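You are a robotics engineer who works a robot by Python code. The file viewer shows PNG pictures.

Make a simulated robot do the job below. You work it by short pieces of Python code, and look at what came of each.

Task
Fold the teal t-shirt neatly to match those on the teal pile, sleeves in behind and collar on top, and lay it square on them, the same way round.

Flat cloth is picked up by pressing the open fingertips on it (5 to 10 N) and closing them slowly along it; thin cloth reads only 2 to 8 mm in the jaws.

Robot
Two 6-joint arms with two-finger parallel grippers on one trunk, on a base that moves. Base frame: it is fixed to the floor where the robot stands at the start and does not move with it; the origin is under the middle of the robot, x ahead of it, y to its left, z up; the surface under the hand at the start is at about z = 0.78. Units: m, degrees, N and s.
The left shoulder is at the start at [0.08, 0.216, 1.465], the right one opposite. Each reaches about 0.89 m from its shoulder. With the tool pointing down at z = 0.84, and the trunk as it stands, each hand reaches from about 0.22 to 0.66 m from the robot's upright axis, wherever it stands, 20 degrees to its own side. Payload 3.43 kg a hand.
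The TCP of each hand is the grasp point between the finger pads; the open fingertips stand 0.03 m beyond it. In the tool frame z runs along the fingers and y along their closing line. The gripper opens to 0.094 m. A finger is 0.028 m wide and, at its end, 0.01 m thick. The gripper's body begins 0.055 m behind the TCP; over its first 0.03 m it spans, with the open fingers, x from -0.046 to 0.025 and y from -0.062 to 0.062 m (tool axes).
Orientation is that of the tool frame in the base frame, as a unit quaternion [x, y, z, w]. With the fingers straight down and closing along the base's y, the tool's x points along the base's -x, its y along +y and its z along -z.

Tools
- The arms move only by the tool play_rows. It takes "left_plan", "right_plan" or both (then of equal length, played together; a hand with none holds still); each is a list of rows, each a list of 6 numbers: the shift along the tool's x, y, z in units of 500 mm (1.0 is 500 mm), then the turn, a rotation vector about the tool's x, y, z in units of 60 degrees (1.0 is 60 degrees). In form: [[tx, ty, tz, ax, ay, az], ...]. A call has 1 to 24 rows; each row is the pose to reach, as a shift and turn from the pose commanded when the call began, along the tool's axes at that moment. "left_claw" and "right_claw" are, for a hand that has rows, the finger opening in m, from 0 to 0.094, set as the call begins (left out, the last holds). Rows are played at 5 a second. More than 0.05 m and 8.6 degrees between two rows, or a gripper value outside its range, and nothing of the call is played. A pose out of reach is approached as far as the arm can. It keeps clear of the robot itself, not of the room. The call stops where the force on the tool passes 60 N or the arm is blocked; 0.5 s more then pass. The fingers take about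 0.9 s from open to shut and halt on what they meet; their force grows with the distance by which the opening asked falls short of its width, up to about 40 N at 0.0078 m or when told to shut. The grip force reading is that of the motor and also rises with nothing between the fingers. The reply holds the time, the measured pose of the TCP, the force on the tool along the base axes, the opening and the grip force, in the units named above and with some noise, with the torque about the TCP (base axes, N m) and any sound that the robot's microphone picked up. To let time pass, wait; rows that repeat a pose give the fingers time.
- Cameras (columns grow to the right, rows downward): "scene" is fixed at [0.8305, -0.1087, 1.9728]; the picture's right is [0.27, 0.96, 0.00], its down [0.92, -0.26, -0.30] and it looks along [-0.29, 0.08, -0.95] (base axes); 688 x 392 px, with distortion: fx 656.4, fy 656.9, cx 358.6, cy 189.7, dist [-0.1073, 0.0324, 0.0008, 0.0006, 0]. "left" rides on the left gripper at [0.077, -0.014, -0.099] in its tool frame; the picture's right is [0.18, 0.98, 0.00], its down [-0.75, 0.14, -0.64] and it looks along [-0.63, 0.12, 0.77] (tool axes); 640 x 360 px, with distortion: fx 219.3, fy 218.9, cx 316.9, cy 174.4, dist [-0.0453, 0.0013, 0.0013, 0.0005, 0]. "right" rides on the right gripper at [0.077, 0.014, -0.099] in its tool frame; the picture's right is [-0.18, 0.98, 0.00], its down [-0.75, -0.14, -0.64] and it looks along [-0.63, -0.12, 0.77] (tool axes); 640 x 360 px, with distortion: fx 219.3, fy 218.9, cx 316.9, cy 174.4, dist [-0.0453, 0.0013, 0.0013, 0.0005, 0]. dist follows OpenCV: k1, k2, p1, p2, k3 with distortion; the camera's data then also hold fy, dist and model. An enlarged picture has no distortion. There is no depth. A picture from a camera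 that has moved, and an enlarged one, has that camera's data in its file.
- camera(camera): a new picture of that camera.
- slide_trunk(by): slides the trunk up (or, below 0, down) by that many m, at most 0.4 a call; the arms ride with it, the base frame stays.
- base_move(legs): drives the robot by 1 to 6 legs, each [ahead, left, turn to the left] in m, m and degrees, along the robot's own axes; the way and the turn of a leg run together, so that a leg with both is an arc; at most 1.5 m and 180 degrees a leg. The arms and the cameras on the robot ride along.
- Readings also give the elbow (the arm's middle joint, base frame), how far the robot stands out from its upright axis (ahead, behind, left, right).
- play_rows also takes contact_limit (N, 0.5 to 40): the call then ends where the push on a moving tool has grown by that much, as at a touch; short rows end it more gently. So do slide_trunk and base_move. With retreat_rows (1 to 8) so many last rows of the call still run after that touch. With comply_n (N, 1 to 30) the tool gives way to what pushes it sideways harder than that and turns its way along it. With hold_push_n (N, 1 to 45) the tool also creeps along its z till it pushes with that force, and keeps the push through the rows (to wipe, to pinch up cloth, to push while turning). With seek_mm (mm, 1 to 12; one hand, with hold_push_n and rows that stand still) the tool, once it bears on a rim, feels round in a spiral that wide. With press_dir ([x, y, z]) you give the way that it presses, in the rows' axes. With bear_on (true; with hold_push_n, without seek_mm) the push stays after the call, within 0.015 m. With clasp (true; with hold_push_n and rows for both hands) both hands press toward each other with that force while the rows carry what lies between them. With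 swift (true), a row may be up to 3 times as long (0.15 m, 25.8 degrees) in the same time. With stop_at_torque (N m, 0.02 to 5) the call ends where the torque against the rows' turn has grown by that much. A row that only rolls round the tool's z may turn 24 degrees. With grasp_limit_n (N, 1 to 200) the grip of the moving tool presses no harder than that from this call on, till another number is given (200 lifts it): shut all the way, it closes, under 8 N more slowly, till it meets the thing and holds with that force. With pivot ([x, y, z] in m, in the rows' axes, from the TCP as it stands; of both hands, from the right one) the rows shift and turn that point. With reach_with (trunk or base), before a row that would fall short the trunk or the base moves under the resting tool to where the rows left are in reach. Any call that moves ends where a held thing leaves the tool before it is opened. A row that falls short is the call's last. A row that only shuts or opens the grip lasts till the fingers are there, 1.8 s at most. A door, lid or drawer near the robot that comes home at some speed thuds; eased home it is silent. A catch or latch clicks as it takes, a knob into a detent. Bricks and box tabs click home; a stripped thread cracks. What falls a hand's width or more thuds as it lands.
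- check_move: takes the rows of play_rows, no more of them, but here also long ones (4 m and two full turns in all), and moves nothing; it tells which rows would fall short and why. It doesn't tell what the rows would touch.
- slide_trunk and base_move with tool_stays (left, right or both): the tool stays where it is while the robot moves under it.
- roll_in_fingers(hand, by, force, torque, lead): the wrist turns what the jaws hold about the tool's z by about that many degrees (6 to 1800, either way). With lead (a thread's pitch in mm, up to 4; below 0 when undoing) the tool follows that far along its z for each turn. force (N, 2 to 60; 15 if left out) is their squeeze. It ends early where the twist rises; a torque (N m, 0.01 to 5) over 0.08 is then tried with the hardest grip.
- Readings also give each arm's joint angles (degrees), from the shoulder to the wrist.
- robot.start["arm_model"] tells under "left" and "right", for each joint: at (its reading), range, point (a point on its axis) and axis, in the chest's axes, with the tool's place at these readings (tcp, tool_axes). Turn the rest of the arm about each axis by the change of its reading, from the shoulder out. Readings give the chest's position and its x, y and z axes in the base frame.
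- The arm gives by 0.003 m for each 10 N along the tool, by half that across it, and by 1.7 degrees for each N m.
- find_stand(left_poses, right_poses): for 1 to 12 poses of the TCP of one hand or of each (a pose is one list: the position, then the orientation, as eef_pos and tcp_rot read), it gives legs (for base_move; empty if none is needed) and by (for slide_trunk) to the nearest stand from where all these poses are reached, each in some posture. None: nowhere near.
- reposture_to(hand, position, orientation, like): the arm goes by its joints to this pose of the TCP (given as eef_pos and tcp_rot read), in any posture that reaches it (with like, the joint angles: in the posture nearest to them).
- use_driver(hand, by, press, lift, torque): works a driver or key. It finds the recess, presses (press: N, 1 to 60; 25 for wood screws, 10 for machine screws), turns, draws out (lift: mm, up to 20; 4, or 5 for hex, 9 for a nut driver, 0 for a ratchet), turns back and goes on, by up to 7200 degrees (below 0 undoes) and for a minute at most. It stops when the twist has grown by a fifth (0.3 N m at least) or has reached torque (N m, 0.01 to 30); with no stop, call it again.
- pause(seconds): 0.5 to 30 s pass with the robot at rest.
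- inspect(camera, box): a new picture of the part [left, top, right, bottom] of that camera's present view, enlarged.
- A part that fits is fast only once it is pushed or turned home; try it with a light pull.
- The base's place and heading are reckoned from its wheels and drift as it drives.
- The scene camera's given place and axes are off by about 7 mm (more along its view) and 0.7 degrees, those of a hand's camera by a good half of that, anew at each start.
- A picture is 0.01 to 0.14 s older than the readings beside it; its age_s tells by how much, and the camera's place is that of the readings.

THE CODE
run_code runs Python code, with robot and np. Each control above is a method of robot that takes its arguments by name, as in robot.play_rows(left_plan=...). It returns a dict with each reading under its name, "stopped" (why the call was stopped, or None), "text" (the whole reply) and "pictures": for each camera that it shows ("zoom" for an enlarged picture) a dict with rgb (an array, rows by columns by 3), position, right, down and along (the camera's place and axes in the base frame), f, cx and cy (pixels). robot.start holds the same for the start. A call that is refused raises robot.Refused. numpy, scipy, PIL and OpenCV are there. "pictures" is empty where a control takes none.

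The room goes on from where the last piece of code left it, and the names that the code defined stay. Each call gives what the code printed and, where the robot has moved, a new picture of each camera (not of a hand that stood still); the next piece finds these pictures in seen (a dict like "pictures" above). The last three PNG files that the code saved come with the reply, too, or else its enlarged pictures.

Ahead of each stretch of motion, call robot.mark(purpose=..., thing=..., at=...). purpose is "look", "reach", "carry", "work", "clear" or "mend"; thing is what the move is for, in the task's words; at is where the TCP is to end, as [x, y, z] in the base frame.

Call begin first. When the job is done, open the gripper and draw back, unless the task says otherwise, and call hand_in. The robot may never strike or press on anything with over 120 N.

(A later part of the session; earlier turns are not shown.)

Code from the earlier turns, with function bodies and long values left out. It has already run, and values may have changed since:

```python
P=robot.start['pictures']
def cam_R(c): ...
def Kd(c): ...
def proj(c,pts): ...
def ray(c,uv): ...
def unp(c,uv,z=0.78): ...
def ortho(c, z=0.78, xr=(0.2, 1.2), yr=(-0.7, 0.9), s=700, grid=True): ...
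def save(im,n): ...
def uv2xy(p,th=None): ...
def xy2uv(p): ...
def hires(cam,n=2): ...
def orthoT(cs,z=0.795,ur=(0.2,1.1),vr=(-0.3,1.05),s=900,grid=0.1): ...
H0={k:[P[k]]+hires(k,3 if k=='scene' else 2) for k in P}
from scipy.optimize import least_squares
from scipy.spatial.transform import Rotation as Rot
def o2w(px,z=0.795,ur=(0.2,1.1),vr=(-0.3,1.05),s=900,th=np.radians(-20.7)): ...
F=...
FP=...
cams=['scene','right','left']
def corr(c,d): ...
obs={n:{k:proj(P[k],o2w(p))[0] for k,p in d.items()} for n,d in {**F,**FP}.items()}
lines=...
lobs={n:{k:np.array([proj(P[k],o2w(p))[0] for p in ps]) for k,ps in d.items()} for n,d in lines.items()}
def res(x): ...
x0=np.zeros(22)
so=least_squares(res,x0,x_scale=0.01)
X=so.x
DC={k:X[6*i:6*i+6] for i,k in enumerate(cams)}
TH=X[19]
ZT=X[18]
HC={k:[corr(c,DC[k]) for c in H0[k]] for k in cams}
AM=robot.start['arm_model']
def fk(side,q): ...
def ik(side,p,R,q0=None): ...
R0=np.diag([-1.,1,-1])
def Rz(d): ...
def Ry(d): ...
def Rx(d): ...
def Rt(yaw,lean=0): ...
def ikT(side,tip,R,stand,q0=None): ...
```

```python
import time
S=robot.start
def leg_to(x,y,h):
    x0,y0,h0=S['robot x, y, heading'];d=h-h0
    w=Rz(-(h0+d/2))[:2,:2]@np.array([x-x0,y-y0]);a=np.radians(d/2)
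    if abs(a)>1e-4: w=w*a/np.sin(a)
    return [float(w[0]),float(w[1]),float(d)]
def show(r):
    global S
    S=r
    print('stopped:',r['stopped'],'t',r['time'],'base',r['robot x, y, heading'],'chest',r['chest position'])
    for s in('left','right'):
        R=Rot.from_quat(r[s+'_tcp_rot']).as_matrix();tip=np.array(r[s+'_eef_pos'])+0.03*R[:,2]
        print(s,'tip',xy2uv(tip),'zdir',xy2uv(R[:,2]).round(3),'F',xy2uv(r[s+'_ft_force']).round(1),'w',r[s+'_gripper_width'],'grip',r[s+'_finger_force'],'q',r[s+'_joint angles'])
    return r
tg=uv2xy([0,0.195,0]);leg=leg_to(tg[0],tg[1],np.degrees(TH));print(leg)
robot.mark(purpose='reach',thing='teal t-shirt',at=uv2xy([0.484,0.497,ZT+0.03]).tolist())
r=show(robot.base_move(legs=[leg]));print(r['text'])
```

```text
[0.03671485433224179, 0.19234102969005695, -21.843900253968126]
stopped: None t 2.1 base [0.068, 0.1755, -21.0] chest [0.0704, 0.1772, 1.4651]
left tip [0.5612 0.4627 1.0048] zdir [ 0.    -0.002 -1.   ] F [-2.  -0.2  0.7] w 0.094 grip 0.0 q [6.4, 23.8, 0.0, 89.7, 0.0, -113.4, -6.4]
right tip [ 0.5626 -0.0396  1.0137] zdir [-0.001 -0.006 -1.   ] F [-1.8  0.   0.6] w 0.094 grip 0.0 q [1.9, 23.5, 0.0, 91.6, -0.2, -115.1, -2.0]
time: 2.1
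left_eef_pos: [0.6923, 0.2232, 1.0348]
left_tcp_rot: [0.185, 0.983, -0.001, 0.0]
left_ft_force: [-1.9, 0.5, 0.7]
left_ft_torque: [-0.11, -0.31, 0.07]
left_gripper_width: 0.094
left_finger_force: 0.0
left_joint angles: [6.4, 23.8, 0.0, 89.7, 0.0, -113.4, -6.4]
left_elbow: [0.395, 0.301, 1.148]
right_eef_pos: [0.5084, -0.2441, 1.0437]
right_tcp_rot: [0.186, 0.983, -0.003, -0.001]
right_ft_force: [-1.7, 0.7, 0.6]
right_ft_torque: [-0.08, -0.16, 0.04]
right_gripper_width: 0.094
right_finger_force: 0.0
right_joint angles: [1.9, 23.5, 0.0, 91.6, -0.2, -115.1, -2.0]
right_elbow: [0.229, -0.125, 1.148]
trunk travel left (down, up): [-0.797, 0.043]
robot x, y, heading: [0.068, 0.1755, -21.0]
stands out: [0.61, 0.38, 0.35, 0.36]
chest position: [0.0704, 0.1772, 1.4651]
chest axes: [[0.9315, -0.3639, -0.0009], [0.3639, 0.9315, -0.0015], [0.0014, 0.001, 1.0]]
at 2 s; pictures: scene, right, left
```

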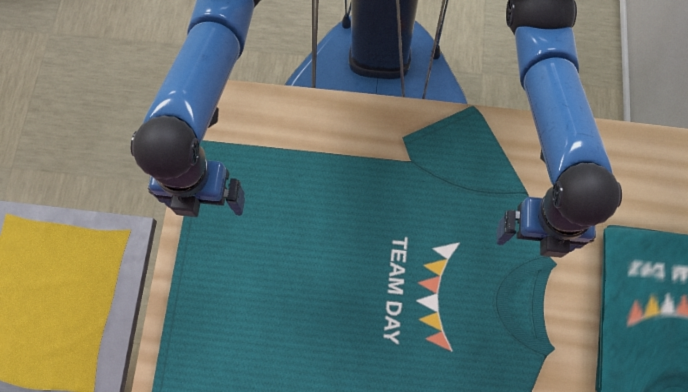

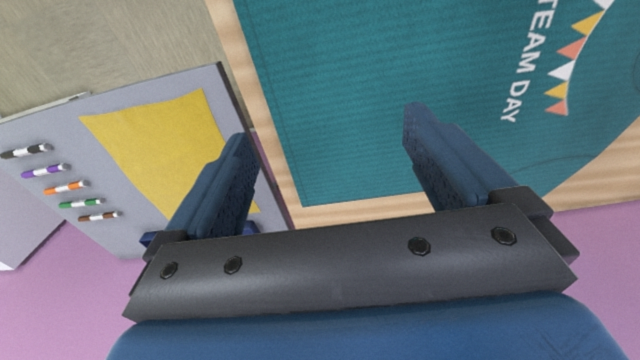

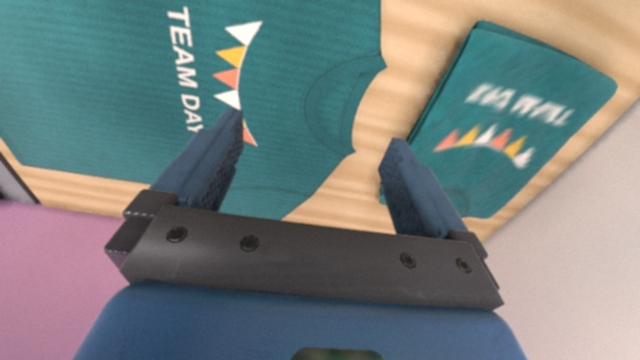

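```python
DCc={k:np.r_[cam_R(P[k])@DC[k][:3],cam_R(P[k])@DC[k][3:]] for k in cams}
def fix(k,c):
    if k=='scene':
        c=dict(c)
        for a in('position','right','down','along'): c[a]=HC['scene'][0][a]
        return c
    Rc=cam_R(c).T;return corr(c,np.r_[Rc@DCc[k][:3],Rc@DCc[k][3:]])
def grab(k,n=2):
    return [fix(k,c) for c in [robot.camera(camera=k)['pictures'][k]]+hires(k,n)]
print(seen['scene']['position'])
H1={k:grab(k) for k in('left','right')}
save(orthoT(H1['left'],z=0.826,ur=(0.4,0.9),vr=(0.5,1.0),s=1600,grid=0.05),'p_left.png')
for k in H1: save(orthoT(H1[k],z=ZT,ur=(0.2,1.05),vr=(-0.25,0.65),s=1200,grid=0.05),'s_%s.png'%k)
```

```text
[ 0.8305 -0.1087  1.9728]
at 2 s; pictures: p_left.png, s_left.png, s_right.png
```

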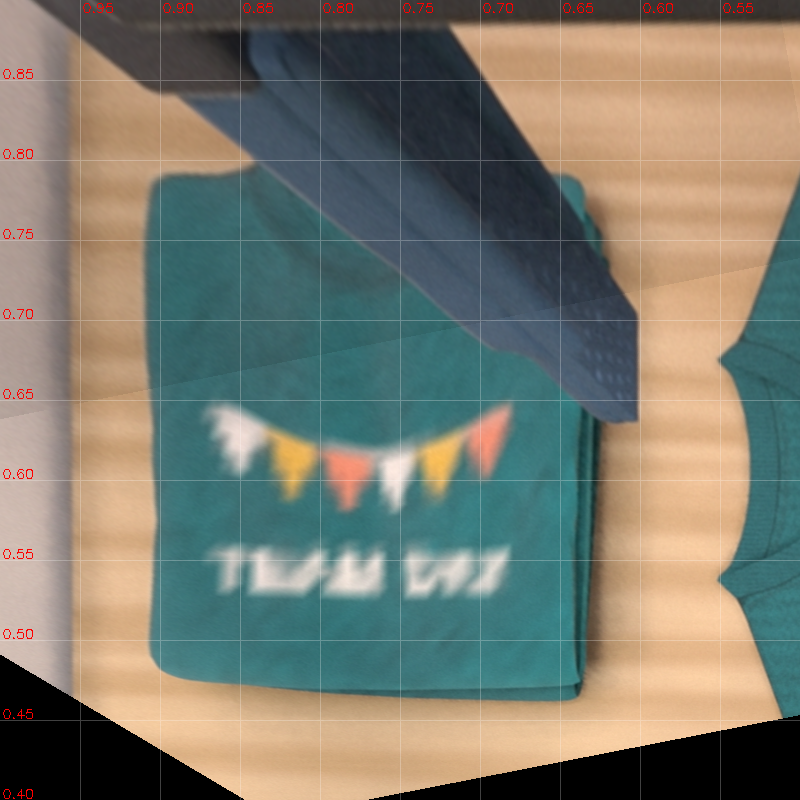

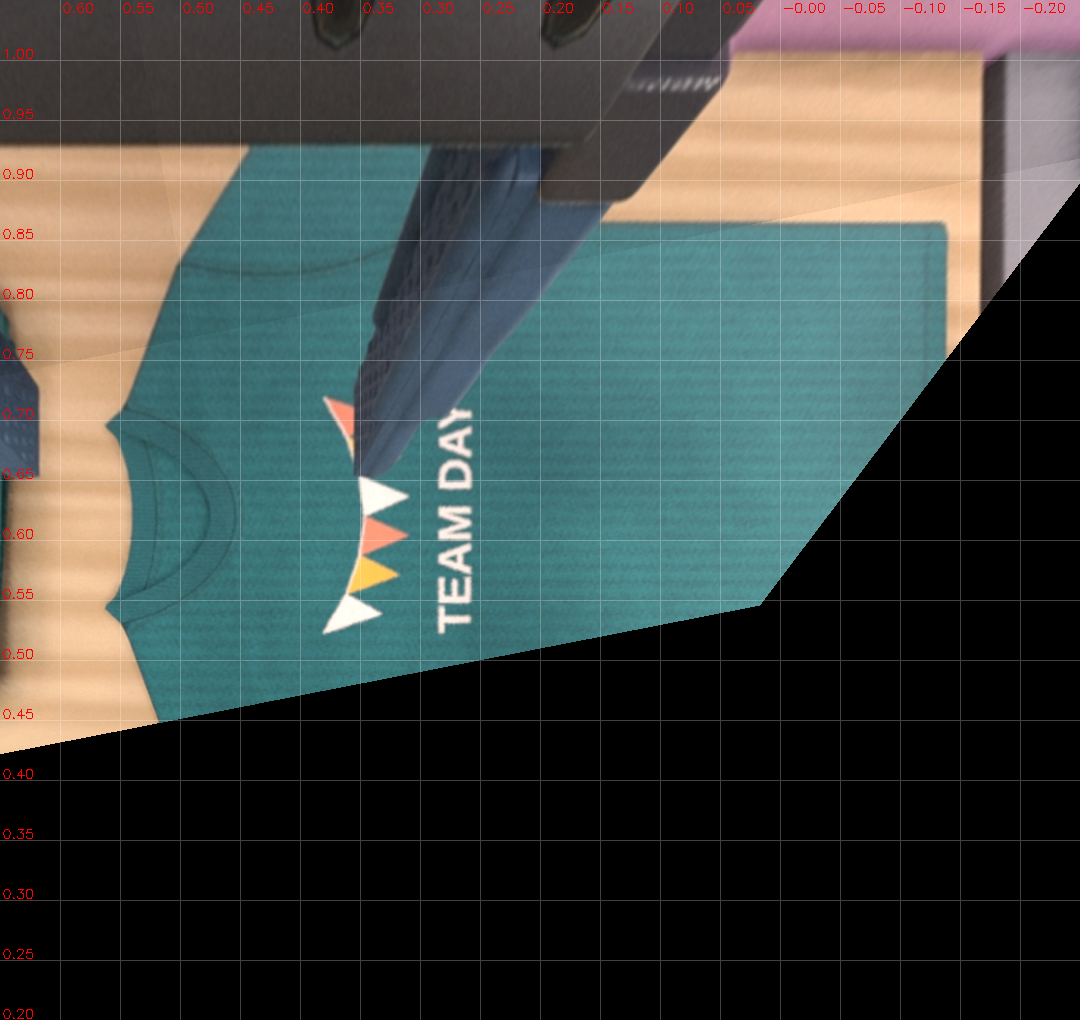

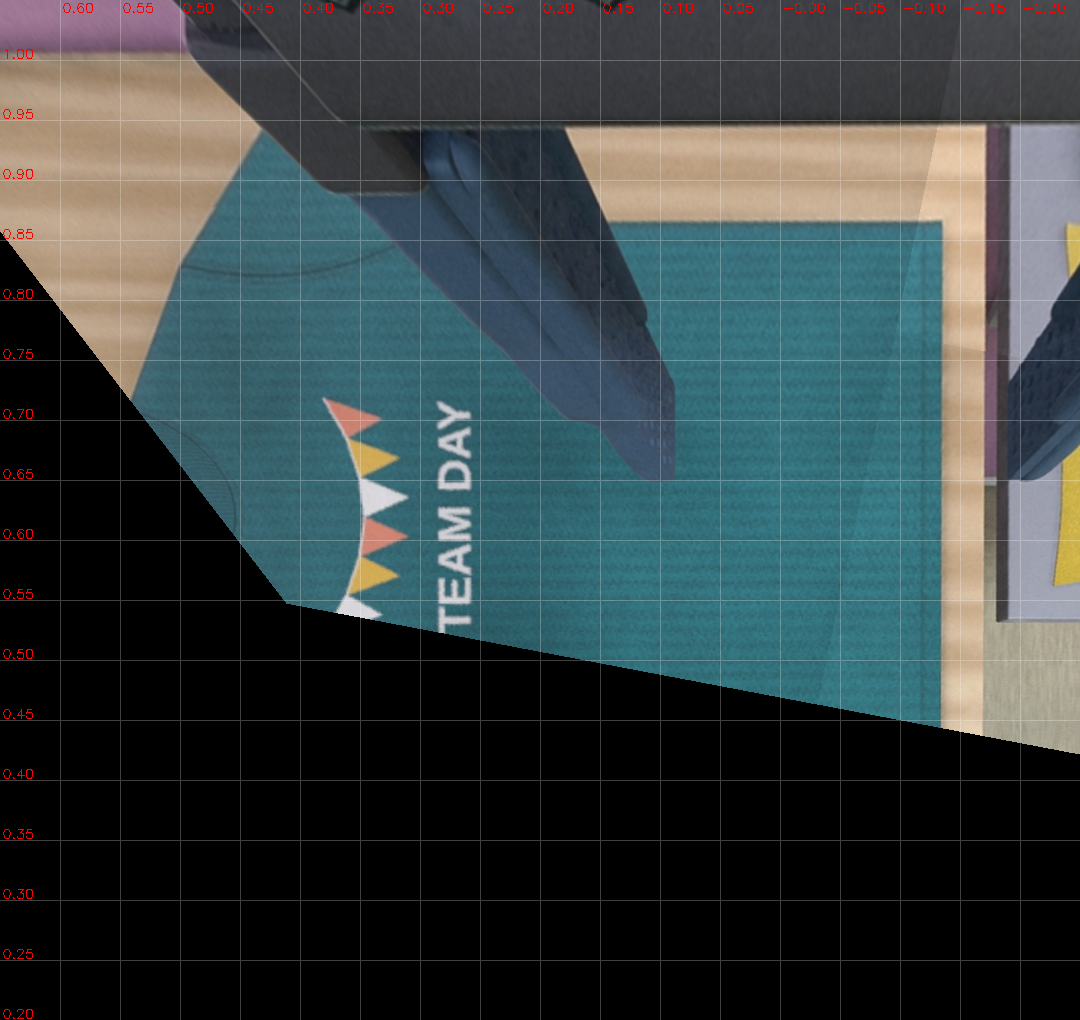

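```python
from scipy.spatial.transform import Slerp
RT=Rz(np.degrees(TH))
OFF=np.zeros(3)   # table coords + OFF = odometry's table coords
def cur(s):
    R=Rot.from_quat(S[s+'_tcp_rot']).as_matrix();p=np.array(S[s+'_eef_pos'])
    return RT.T@(p+0.03*R[:,2])-OFF,RT.T@R
def rows_for(s,poses):
    t0,R0_=cur(s);p0=t0-0.03*R0_[:,2];out=[]
    for t,R in poses:
        p=np.array(t)-0.03*R[:,2]
        out.append(np.r_[R0_.T@(p-p0)/0.5,np.degrees(Rot.from_matrix(R0_.T@R).as_rotvec())/60].tolist())
    return out
def ease(n,a=0.25):
    t=(np.arange(n)+.5)/n;v=np.minimum(1,np.minimum(t,1-t)/a+0.15);return np.cumsum(v)/v.sum()
def line(s,t1,R1,n,via=None):
    t0,Ra=cur(s);sl=Slerp([0,1],Rot.from_matrix([Ra,R1]));t1=np.array(t1,float);out=[]
    for e in np.clip(ease(n),0,1):
        t=t0+(t1-t0)*e if via is None else (1-e)**2*t0+2*e*(1-e)*np.array(via)+e*e*t1
        out.append((t,sl(e).as_matrix()))
    return out
def plans(d): return {s+'_plan':rows_for(s,p) for s,p in d.items()}
def chk(d): print(robot.check_move(**plans(d))['text'])
def play(d,**k): return show(robot.play_rows(**plans(d),**k))
def at(t): return (RT@(np.array(t)+OFF)+[0,0,0.03]).tolist()
YAW={'left':-90,'right':90}
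V1={'left':0.497,'right':-0.110}
d={s:line(s,[0.484,V1[s],ZT+0.015],Rt(YAW[s]),16,via=[0.49,V1[s],ZT+0.13]) for s in YAW}
chk(d)
robot.mark(purpose='reach',thing='teal t-shirt, near fold line',at=at([0.484,0.497,ZT]))
r=play(d,left_claw=0.05,right_claw=0.05)
```

```text
every row is in reach
stopped: None t 5.7 base [0.0678, 0.1753, -21.1] chest [0.0687, 0.1755, 1.4651]
left tip [0.4837 0.4958 0.8091] zdir [-0.003  0.002 -1.   ] F [-2.3 -1.5  1.3] w 0.0497 grip 0.1 q [12.3, 11.0, 0.0, 72.7, -0.1, -83.8, -102.7]
right tip [ 0.4838 -0.1113  0.8075] zdir [ 0.001  0.004 -1.   ] F [0.1 0.9 2.2] w 0.0502 grip 0.1 q [12.3, 10.3, 0.0, 73.2, 0.3, -83.6, -102.1]
at 6 s; pictures: scene, right, left
```

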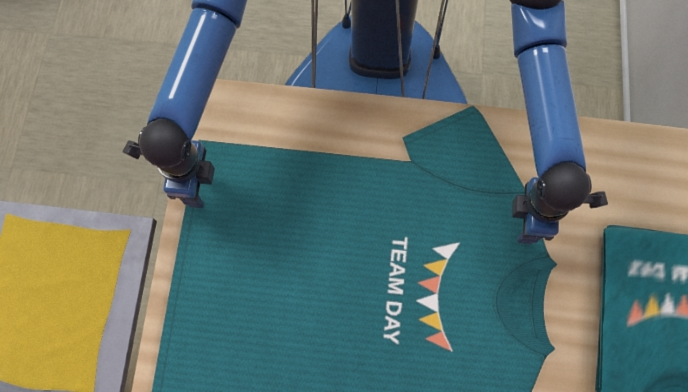

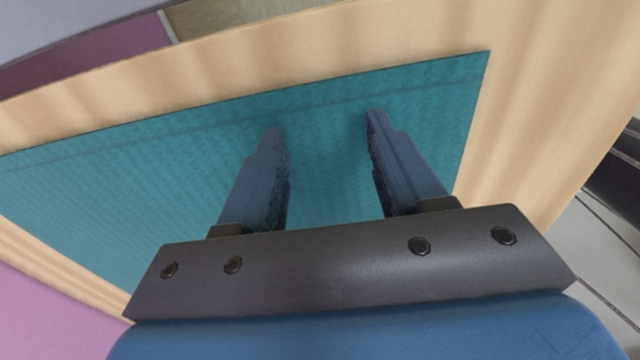

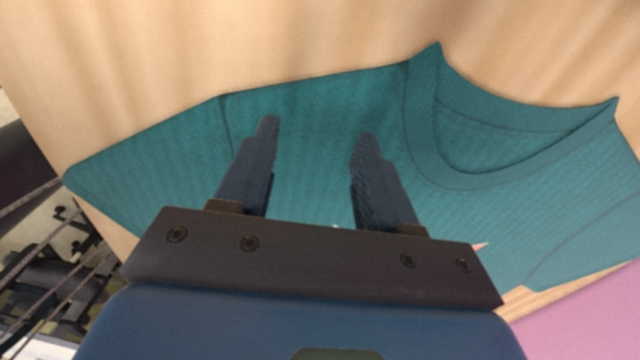

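```python
still=lambda n:[[0]*6]*n
robot.mark(purpose='reach',thing='teal t-shirt, near fold line',at=at([0.484,0.497,ZT]))
r=show(robot.play_rows(left_plan=still(8),right_plan=still(8),hold_push_n=7));print(r['text'])
```

```text
stopped: None t 7.7 base [0.0678, 0.1753, -21.1] chest [0.0687, 0.1755, 1.4651]
left tip [0.4835 0.4955 0.7996] zdir [-0.003  0.002 -1.   ] F [-0.4 -0.4  1.3] w 0.0497 grip 0.1 q [12.3, 11.3, 0.0, 70.4, -0.1, -81.9, -102.6]
right tip [ 0.4831 -0.1112  0.7966] zdir [-0.001  0.006 -1.   ] F [0.2 1.6 0.3] w 0.0502 grip 0.1 q [12.3, 10.7, 0.0, 70.6, 0.3, -81.5, -102.1]
time: 7.7
left_eef_pos: [0.6322, 0.2821, 0.8296]
left_tcp_rot: [0.828, 0.561, 0.0, -0.002]
left_ft_force: [-0.5, -0.2, 1.3]
left_mean force: [-0.97, -0.24, 1.64]
left_ft_torque: [-0.11, -0.03, 0.03]
left_gripper_width: 0.0497
left_finger_force: 0.1
left_joint angles: [12.3, 11.3, 0.0, 70.4, -0.1, -81.9, -102.6]
left_elbow: [0.3281, 0.33, 1.117]
right_eef_pos: [0.408, -0.2817, 0.8266]
right_tcp_rot: [-0.562, 0.827, 0.002, 0.002]
right_ft_force: [0.8, 1.4, 0.3]
right_mean force: [1.17, 0.7, 1.02]
right_ft_torque: [-0.24, 0.1, 0.05]
right_gripper_width: 0.0502
right_finger_force: 0.1
right_joint angles: [12.3, 10.7, 0.0, 70.6, 0.3, -81.5, -102.1]
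right_elbow: [0.151, -0.112, 1.116]
left joints allow a turn about the tool's z of: [70.0, -270.0]
right joints allow a turn about the tool's z of: [270.0, -70.0]
trunk travel left (down, up): [-0.797, 0.043]
robot x, y, heading: [0.0678, 0.1753, -21.1]
stands out: [0.54, 0.38, 0.41, 0.41]
chest position: [0.0687, 0.1755, 1.4651]
chest axes: [[0.9313, -0.3642, -0.0003], [0.3642, 0.9313, 0.0], [0.0003, -0.0001, 1.0]]
at 8 s; pictures: scene, right, left
```

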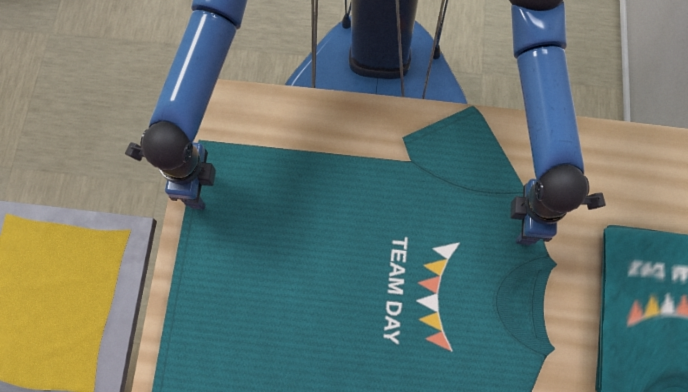

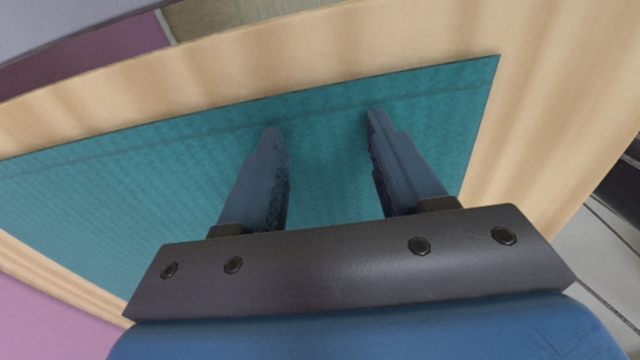

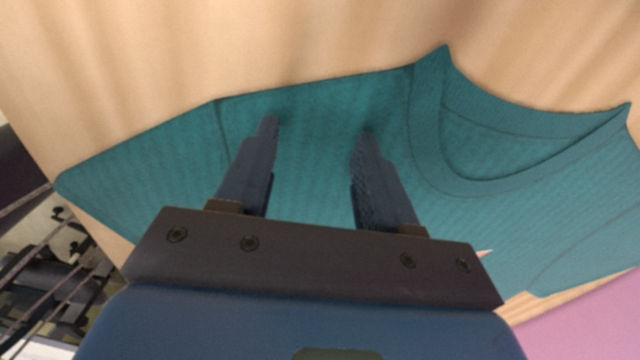

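```python
r=show(robot.play_rows(left_plan=still(9),right_plan=still(9),hold_push_n=7));print(r['left_mean force'],r['right_mean force'])
```

```text
stopped: None t 9.9 base [0.0678, 0.1753, -21.1] chest [0.0686, 0.1755, 1.4651]
left tip [0.4835 0.4952 0.7892] zdir [-0.003  0.002 -1.   ] F [-1.5  0.6  0.3] w 0.0497 grip 0.0 q [12.3, 11.9, 0.0, 67.7, -0.1, -79.8, -102.6]
right tip [ 0.484  -0.1112  0.7861] zdir [ 0.001  0.004 -1.   ] F [-0.5  0.8  1.6] w 0.0502 grip 0.1 q [12.2, 11.4, 0.0, 67.8, 0.3, -79.2, -102.1]
[-0.57, 0.33, 1.31] [0.27, 0.75, 1.73]
at 10 s; pictures: scene, right, left
```

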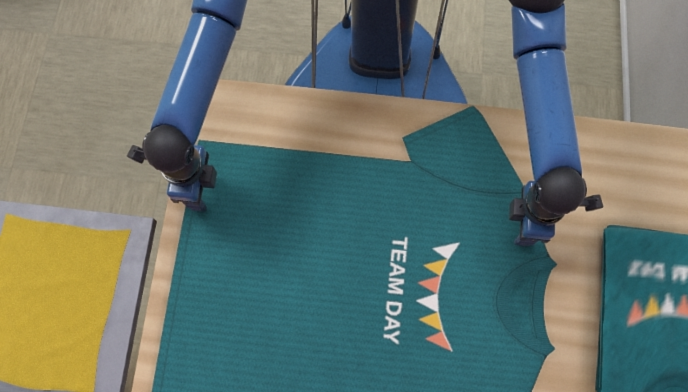

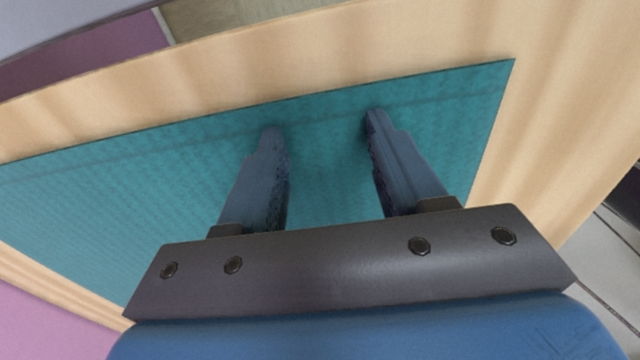

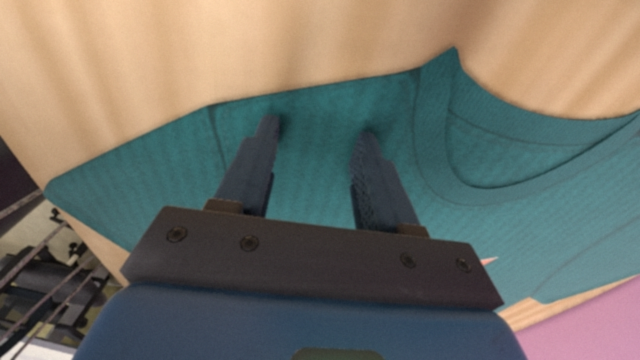

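```python
cr=fix('right',seen['right']);cl=fix('left',seen['left'])
for z in (0.795,0.79,0.785,0.78,0.775):
    print(z,'hemcorner',xy2uv(unp(cr,(514.5,58.5),z))[0,:2],'collar',xy2uv(unp(cl,(455,46),z))[0,:2],'shoulder',xy2uv(unp(cl,(211,105),z))[0,:2],'sleeve',xy2uv(unp(cl,(45,188),z))[0,:2])
print('tips',xy2uv(unp(cr,[(272,124),(374,107)],0.7861)),xy2uv(unp(cl,[(272,114),(367,131)],0.7892)))
```

```text
0.795 hemcorner [ 0.3777 -0.1452] collar [0.5431 0.5679] shoulder [0.4176 0.5113] sleeve [0.2599 0.4093]
0.79 hemcorner [ 0.3737 -0.1434] collar [0.546  0.5677] shoulder [0.4154 0.5088] sleeve [0.2514 0.4027]
0.785 hemcorner [ 0.3697 -0.1416] collar [0.5488 0.5675] shoulder [0.4133 0.5063] sleeve [0.243  0.3962]
0.78 hemcorner [ 0.3657 -0.1399] collar [0.5517 0.5672] shoulder [0.4111 0.5039] sleeve [0.2345 0.3896]
0.775 hemcorner [ 0.3616 -0.1381] collar [0.5545 0.567 ] shoulder [0.4089 0.5014] sleeve [0.2261 0.3831]
tips [[ 0.5124 -0.1282  0.7861]
 [ 0.4481 -0.1272  0.7861]] [[0.4534 0.5093 0.7892]
 [0.5168 0.5092 0.7892]]
at 10 s; pictures: none, as the robot has not moved
```

```python
r=show(robot.play_rows(left_plan=still(12),right_plan=still(12),hold_push_n=8));print(r['left_mean force'],r['right_mean force'])
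```

```text
stopped: None t 12.5 base [0.0678, 0.1753, -21.1] chest [0.0669, 0.176, 1.4651]
left tip [0.4836 0.4955 0.7825] zdir [ 0.003  0.001 -1.   ] F [-2.2 -1.6  7.6] w 0.0497 grip 0.0 q [12.3, 12.3, 0.0, 65.8, 0.0, -78.0, -102.7]
right tip [ 0.4836 -0.1113  0.7827] zdir [ 0.002  0.003 -1.   ] F [-0.1  2.3  8.6] w 0.0502 grip 0.1 q [12.2, 11.7, 0.0, 66.6, 0.2, -78.3, -102.0]
[-2.57, -0.51, 5.84] [0.96, 2.09, 6.26]
at 13 s; pictures: scene, right, left
```

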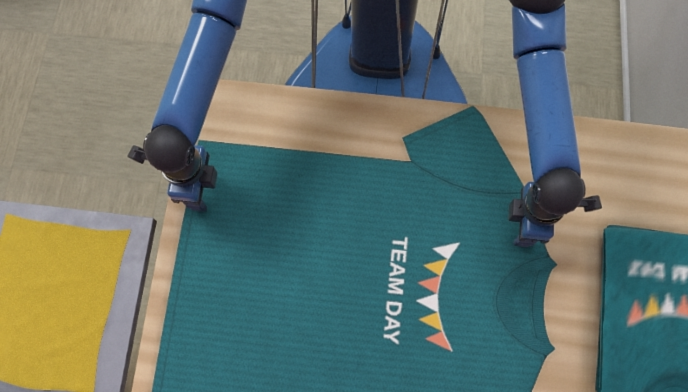

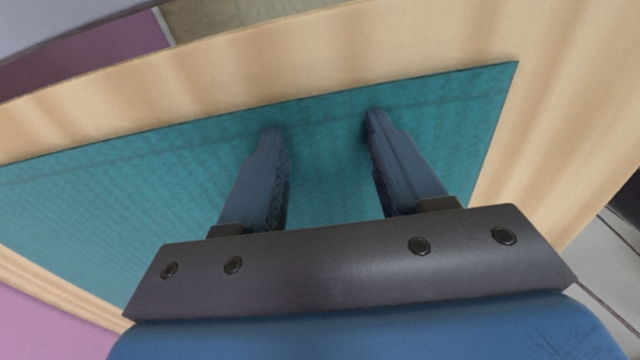

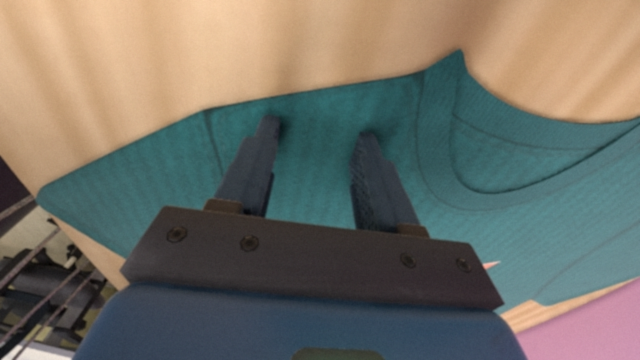

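```python
robot.mark(purpose='work',thing='teal t-shirt, pinch the near fold line',at=at([0.484,0.497,0.783]))
r=show(robot.play_rows(left_plan=still(10),right_plan=still(10),hold_push_n=8,left_claw=0,right_claw=0,grasp_limit_n=7.5));print(r['left_mean force'],r['right_mean force'])
```

```text
stopped: None t 18.7 base [0.0678, 0.1753, -21.1] chest [0.0671, 0.1762, 1.4651]
left tip [0.484  0.4959 0.7826] zdir [ 0.007  0.003 -1.   ] F [-0.5 -0.1  7.6] w 0.0046 grip 9.1 q [12.3, 12.2, 0.0, 66.0, -0.1, -77.8, -102.8]
right tip [ 0.4846 -0.1114  0.7827] zdir [ 0.009 -0.001 -1.   ] F [-0.   2.2  7.4] w 0.0043 grip 6.0 q [12.1, 11.5, 0.0, 66.9, 0.1, -77.9, -102.1]
[-0.24, 0.09, 7.9] [0.71, 1.96, 8.08]
at 19 s; pictures: scene, right, left
```

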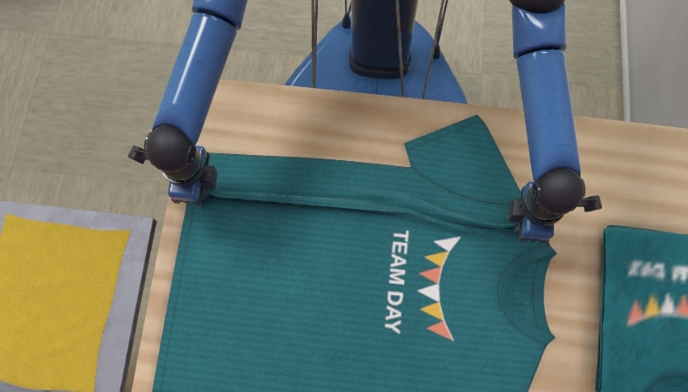

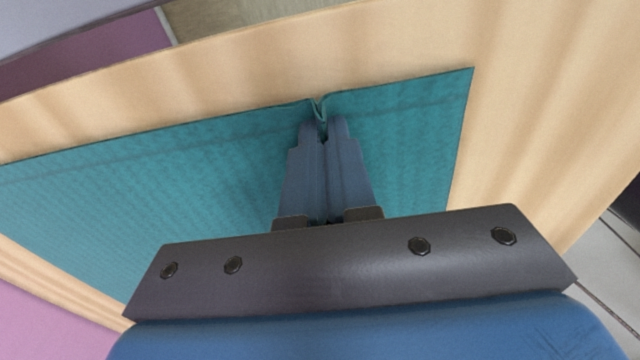

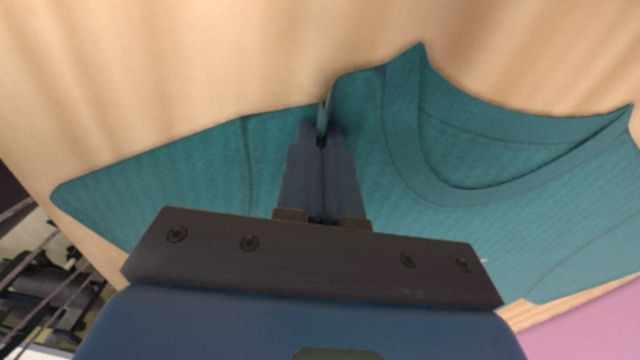

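```python
robot.inspect(camera='right',box=[265,75,375,150]);robot.inspect(camera='left',box=[265,65,385,155]);robot.inspect(camera='scene',box=[170,100,580,300])
```

```text
at 19 s; pictures: 045_zoom.png, 046_zoom.png, 047_zoom.png
```

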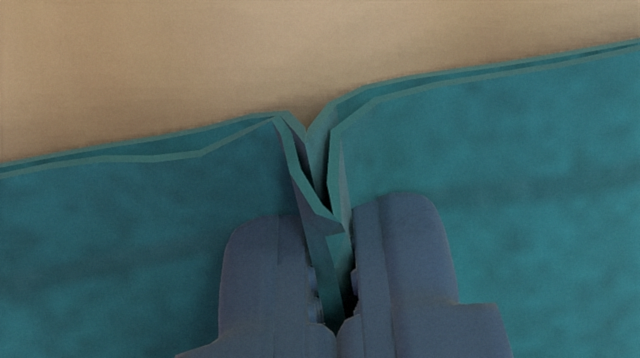

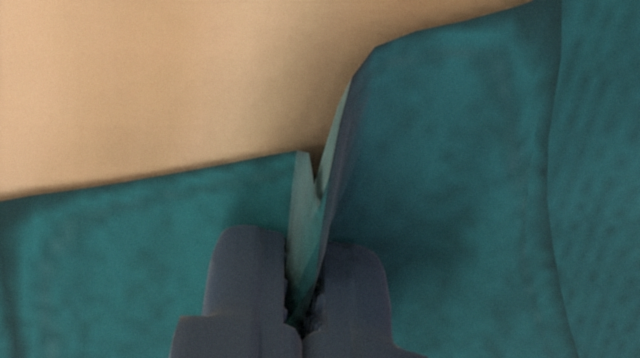

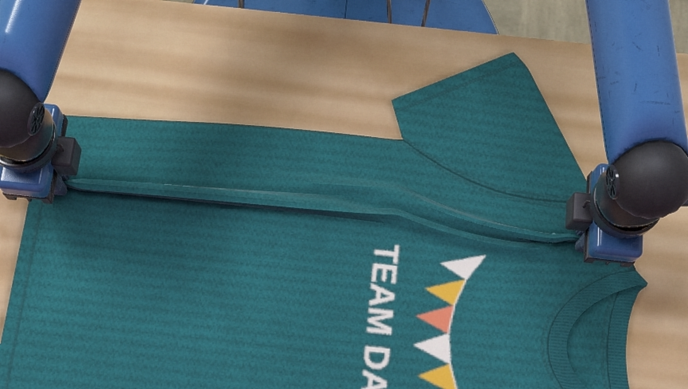

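```python
ZT=0.783
V1={'left':0.499,'right':-0.114}
d={s:[(cur(s)[0]+[0,0,0.0005],cur(s)[1])]*2+line(s,[0.63,V1[s],ZT+0.248],Rt(YAW[s],5),16,via=[0.53,V1[s],ZT+0.15]) for s in YAW}
chk(d)
robot.mark(purpose='work',thing='teal t-shirt, fold the near side behind',at=at([0.63,0.499,ZT+0.248]))
r=play(d,left_claw=0,right_claw=0,grasp_limit_n=25)
```

```text
every row is in reach
stopped: None t 22.8 base [0.0678, 0.1753, -21.1] chest [0.069, 0.1755, 1.4651]
left tip [0.6308 0.499  1.0256] zdir [ 0.08  -0.006 -0.997] F [-1.5 -1.8  0.1] w 0.0038 grip 21.4 q [9.9, 33.6, 0.0, 76.8, 1.2, -105.9, -99.8]
right tip [ 0.6308 -0.1149  1.026 ] zdir [ 0.079  0.002 -0.997] F [-1.6  3.7 -2.3] w 0.0035 grip 24.9 q [9.7, 33.2, 0.0, 77.7, 0.9, -106.4, -98.9]
at 23 s; pictures: scene, right, left
```

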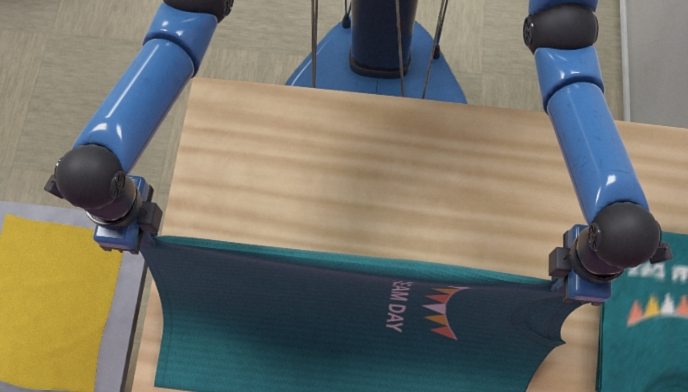

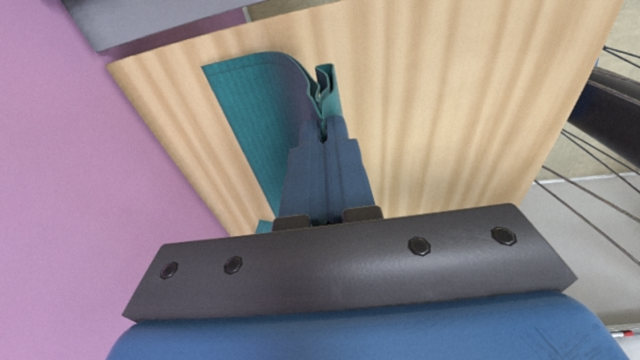

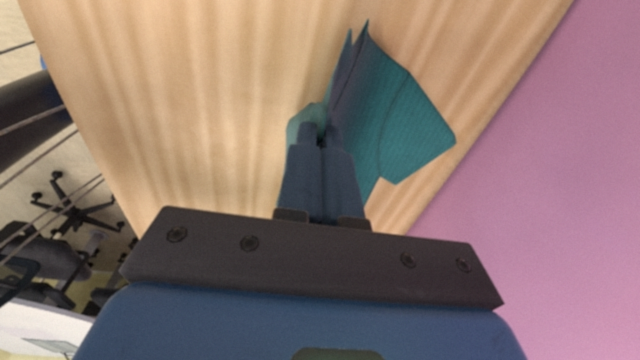

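```python
robot.inspect(camera='left',box=[230,10,470,190]);robot.inspect(camera='right',box=[190,30,400,170]);robot.inspect(camera='scene',box=[120,170,620,392])
cr=fix('right',seen['right']);cl=fix('left',seen['left'])
print('far hem corner',xy2uv(unp(cr,(202,67),ZT+.003)),'far sleeve',xy2uv(unp(cl,[(455,141),(396,184),(381,177),(410,73)],ZT+.003)))
print('below hand px',proj(cl,uv2xy([[0.63,0.39,ZT+0.03],[0.63,0.39,ZT],[0.60,0.39,ZT+0.03],[0.63,0.5,ZT+0.2]])))
```

```text
far hem corner [[ 0.8394 -0.1384  0.786 ]] far sleeve [[0.9699 0.3953 0.786 ]
 [0.8928 0.2588 0.786 ]
 [0.8461 0.276  0.786 ]
 [0.8071 0.5058 0.786 ]]
below hand px [[294.874  127.4706]
 [294.9398 119.4558]
 [277.4791 125.2275]
 [310.5958 112.1012]]
at 24 s; pictures: 051_zoom.png, 052_zoom.png, 053_zoom.png
```

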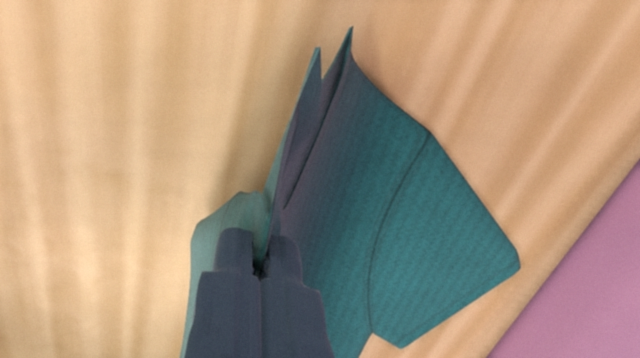

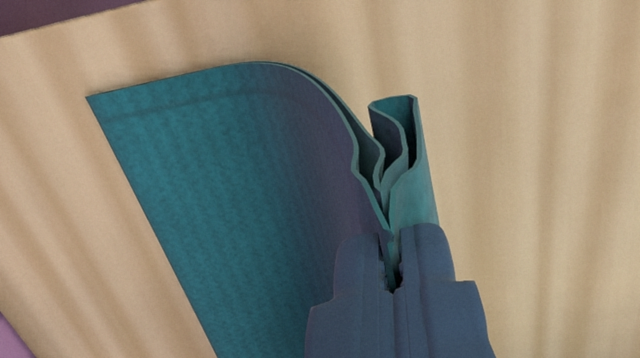

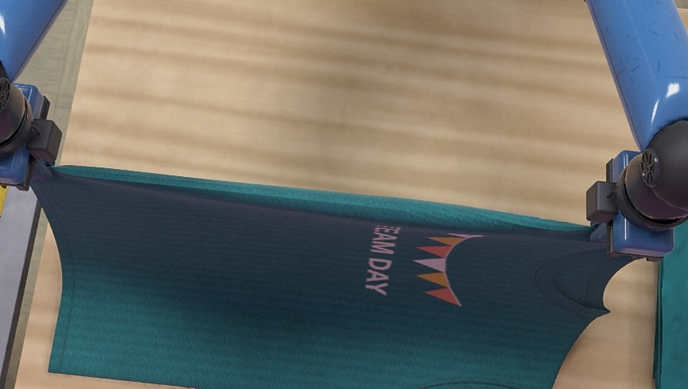

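```python
d={s:line(s,[0.375,V1[s],ZT+0.016],Rt(YAW[s],35),22,via=[0.495,V1[s],ZT+0.125]) for s in YAW}
chk(d)
robot.mark(purpose='work',thing='teal t-shirt, fold the near side behind',at=at([0.358,0.499,ZT+0.011]))
r=play(d)
robot.inspect(camera='right',box=[150,40,450,210]);robot.inspect(camera='left',box=[220,30,520,210]);
```

```text
left hand would fall short: row 19, 20, 21, 22 (row 19: the arm would meet the robot's body; short by 0.004 m and 0.0 degrees; no clear posture reaches the last pose from here; it does with the base 0.071 m ahead and 0.071 to the left; it does with the tool turned by [5.0, 14.0, 0.0] degrees about the base axes; with reach_with the robot looks for a place from which the rows are in reach)
right hand would fall short: row 19, 20, 21, 22 (row 19: the arm would meet the robot's body; short by 0.005 m and 0.0 degrees; no clear posture reaches the last pose from here; it does with the base -0.071 m ahead and 0.071 to the left; it does with the tool turned by [-11.0, 5.0, -9.0] degrees about the base axes; with reach_with the robot looks for a place from which the rows are in reach)
stopped: None t 28.7 base [0.0678, 0.1753, -21.1] chest [0.0684, 0.1756, 1.4651]
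left tip [0.3945 0.5002 0.8176] zdir [ 0.54   0.003 -0.842] F [-0.6 -3.4  1. ] w 0.0038 grip 20.7 q [26.2, -20.5, 0.0, 99.5, 17.9, -50.6, -124.4]
right tip [ 0.3954 -0.1141  0.8174] zdir [ 0.535  0.006 -0.845] F [1.4 3.6 0.2] w 0.0035 grip 25.1 q [25.3, -21.0, 0.0, 99.8, 17.5, -50.4, -122.9]
at 29 s; pictures: scene, right, left, 056_zoom.png, 057_zoom.png
```

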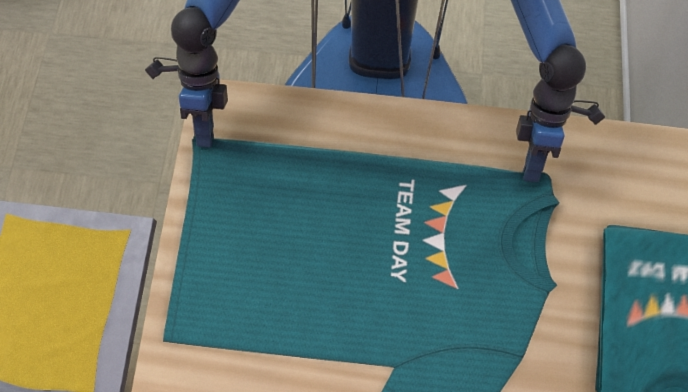

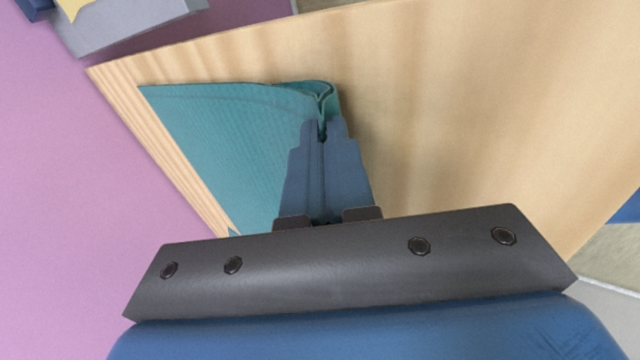

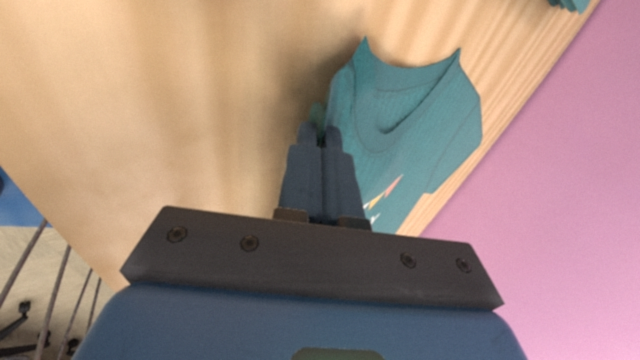

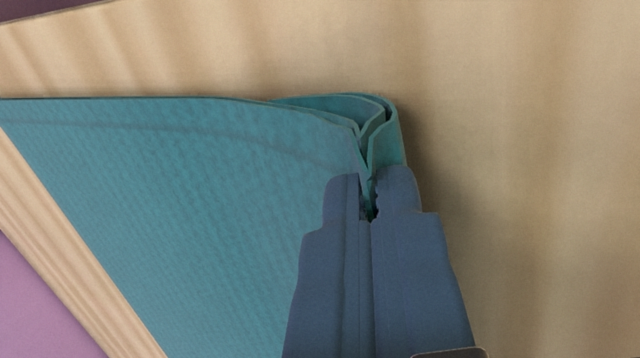

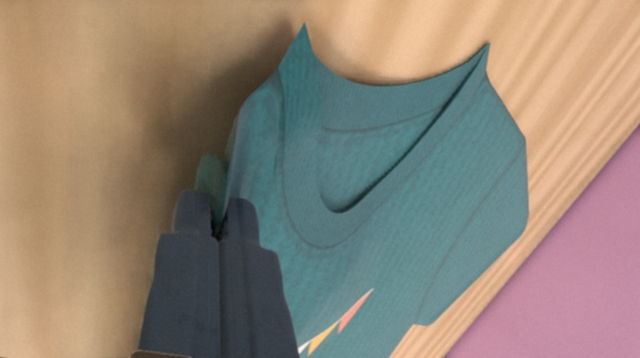

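```python
def ok(d):
    t=robot.check_move(**plans(d))['text'];print(t);return 'fall short' not in t
d={s:line(s,[0.370,V1[s],ZT+0.014],Rt(YAW[s],23),5) for s in YAW}
if ok(d):
    r=play(d)
    robot.inspect(camera='right',box=[200,50,420,175]);robot.inspect(camera='left',box=[220,30,520,210]);
```

```text
every row is in reach
stopped: None t 31.1 base [0.0678, 0.1753, -21.1] chest [0.0685, 0.1756, 1.4651]
left tip [0.3698 0.4995 0.7972] zdir [ 0.392  0.006 -0.92 ] F [ 0.  -3.   1.3] w 0.0038 grip 20.8 q [24.9, -19.1, 0.0, 98.1, 11.0, -58.2, -119.3]
right tip [ 0.3704 -0.1139  0.797 ] zdir [ 0.395 -0.008 -0.919] F [0.5 4.1 2.5] w 0.0035 grip 24.4 q [23.6, -19.9, 0.0, 98.6, 10.2, -57.3, -117.1]
at 31 s; pictures: scene, right, left, 061_zoom.png, 062_zoom.png
```

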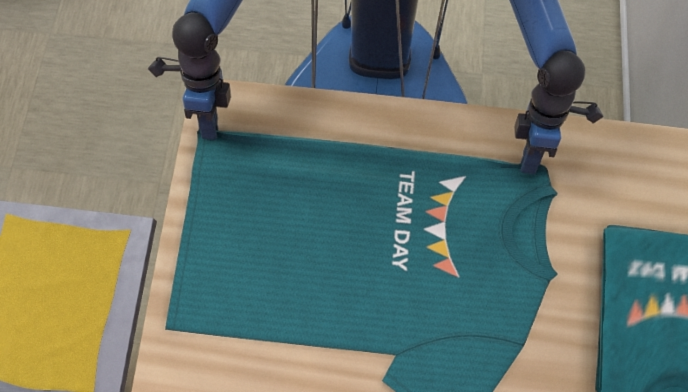

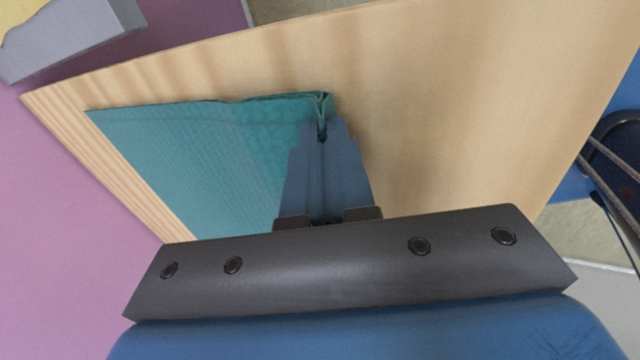

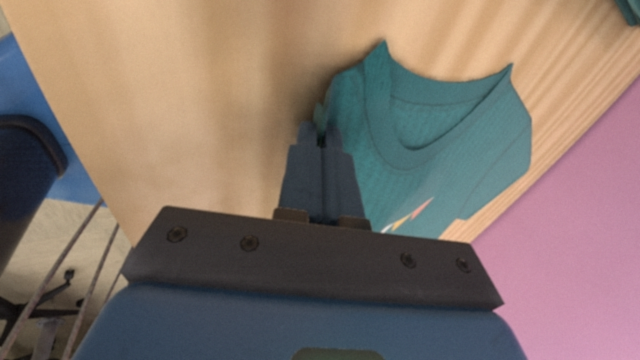

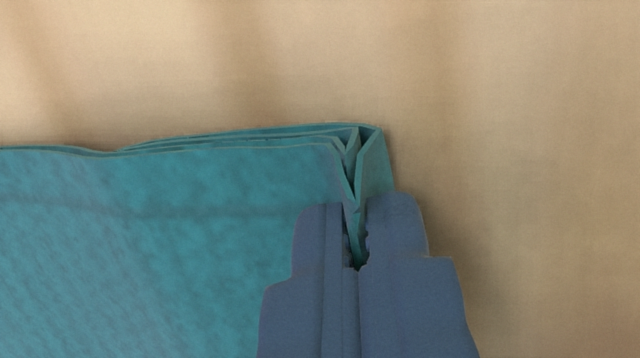

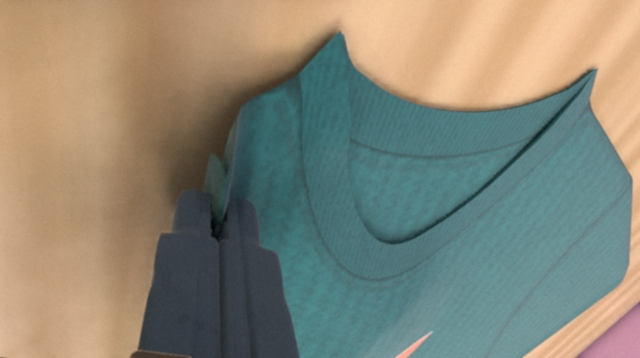

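```python
robot.mark(purpose='clear',thing='teal t-shirt, near fold',at=at([0.35,0.499,ZT+0.08]))
d={s:[(cur(s)[0]+[0,0,0.001*i],cur(s)[1]) for i in range(4)]+line(s,[0.365,V1[s],ZT+0.08],Rt(YAW[s],12),6,via=[0.352,V1[s],ZT+0.04]) for s in YAW}
if ok(d):
    r=play(d,left_claw=0.05,right_claw=0.05)
    HS=grab('scene',2)
    save(orthoT(HS,z=ZT+0.005,ur=(0.2,0.9),vr=(-0.25,0.65),s=1200,grid=0.05),'s_scene.png')
```

```text
every row is in reach
stopped: None t 34.7 base [0.0678, 0.1753, -21.1] chest [0.0685, 0.1755, 1.4651]
left tip [0.3657 0.4994 0.8636] zdir [ 0.205 -0.007 -0.979] F [-0.7 -0.5  0.9] w 0.0497 grip 0.1 q [21.6, -15.5, 0.0, 109.9, 4.7, -83.6, -111.9]
right tip [ 0.3645 -0.1145  0.8636] zdir [ 0.205  0.005 -0.979] F [-0.9  0.6  0.4] w 0.0502 grip 0.1 q [20.9, -16.4, 0.0, 110.7, 4.5, -83.2, -110.8]
at 35 s; pictures: scene, right, left, s_scene.png
```

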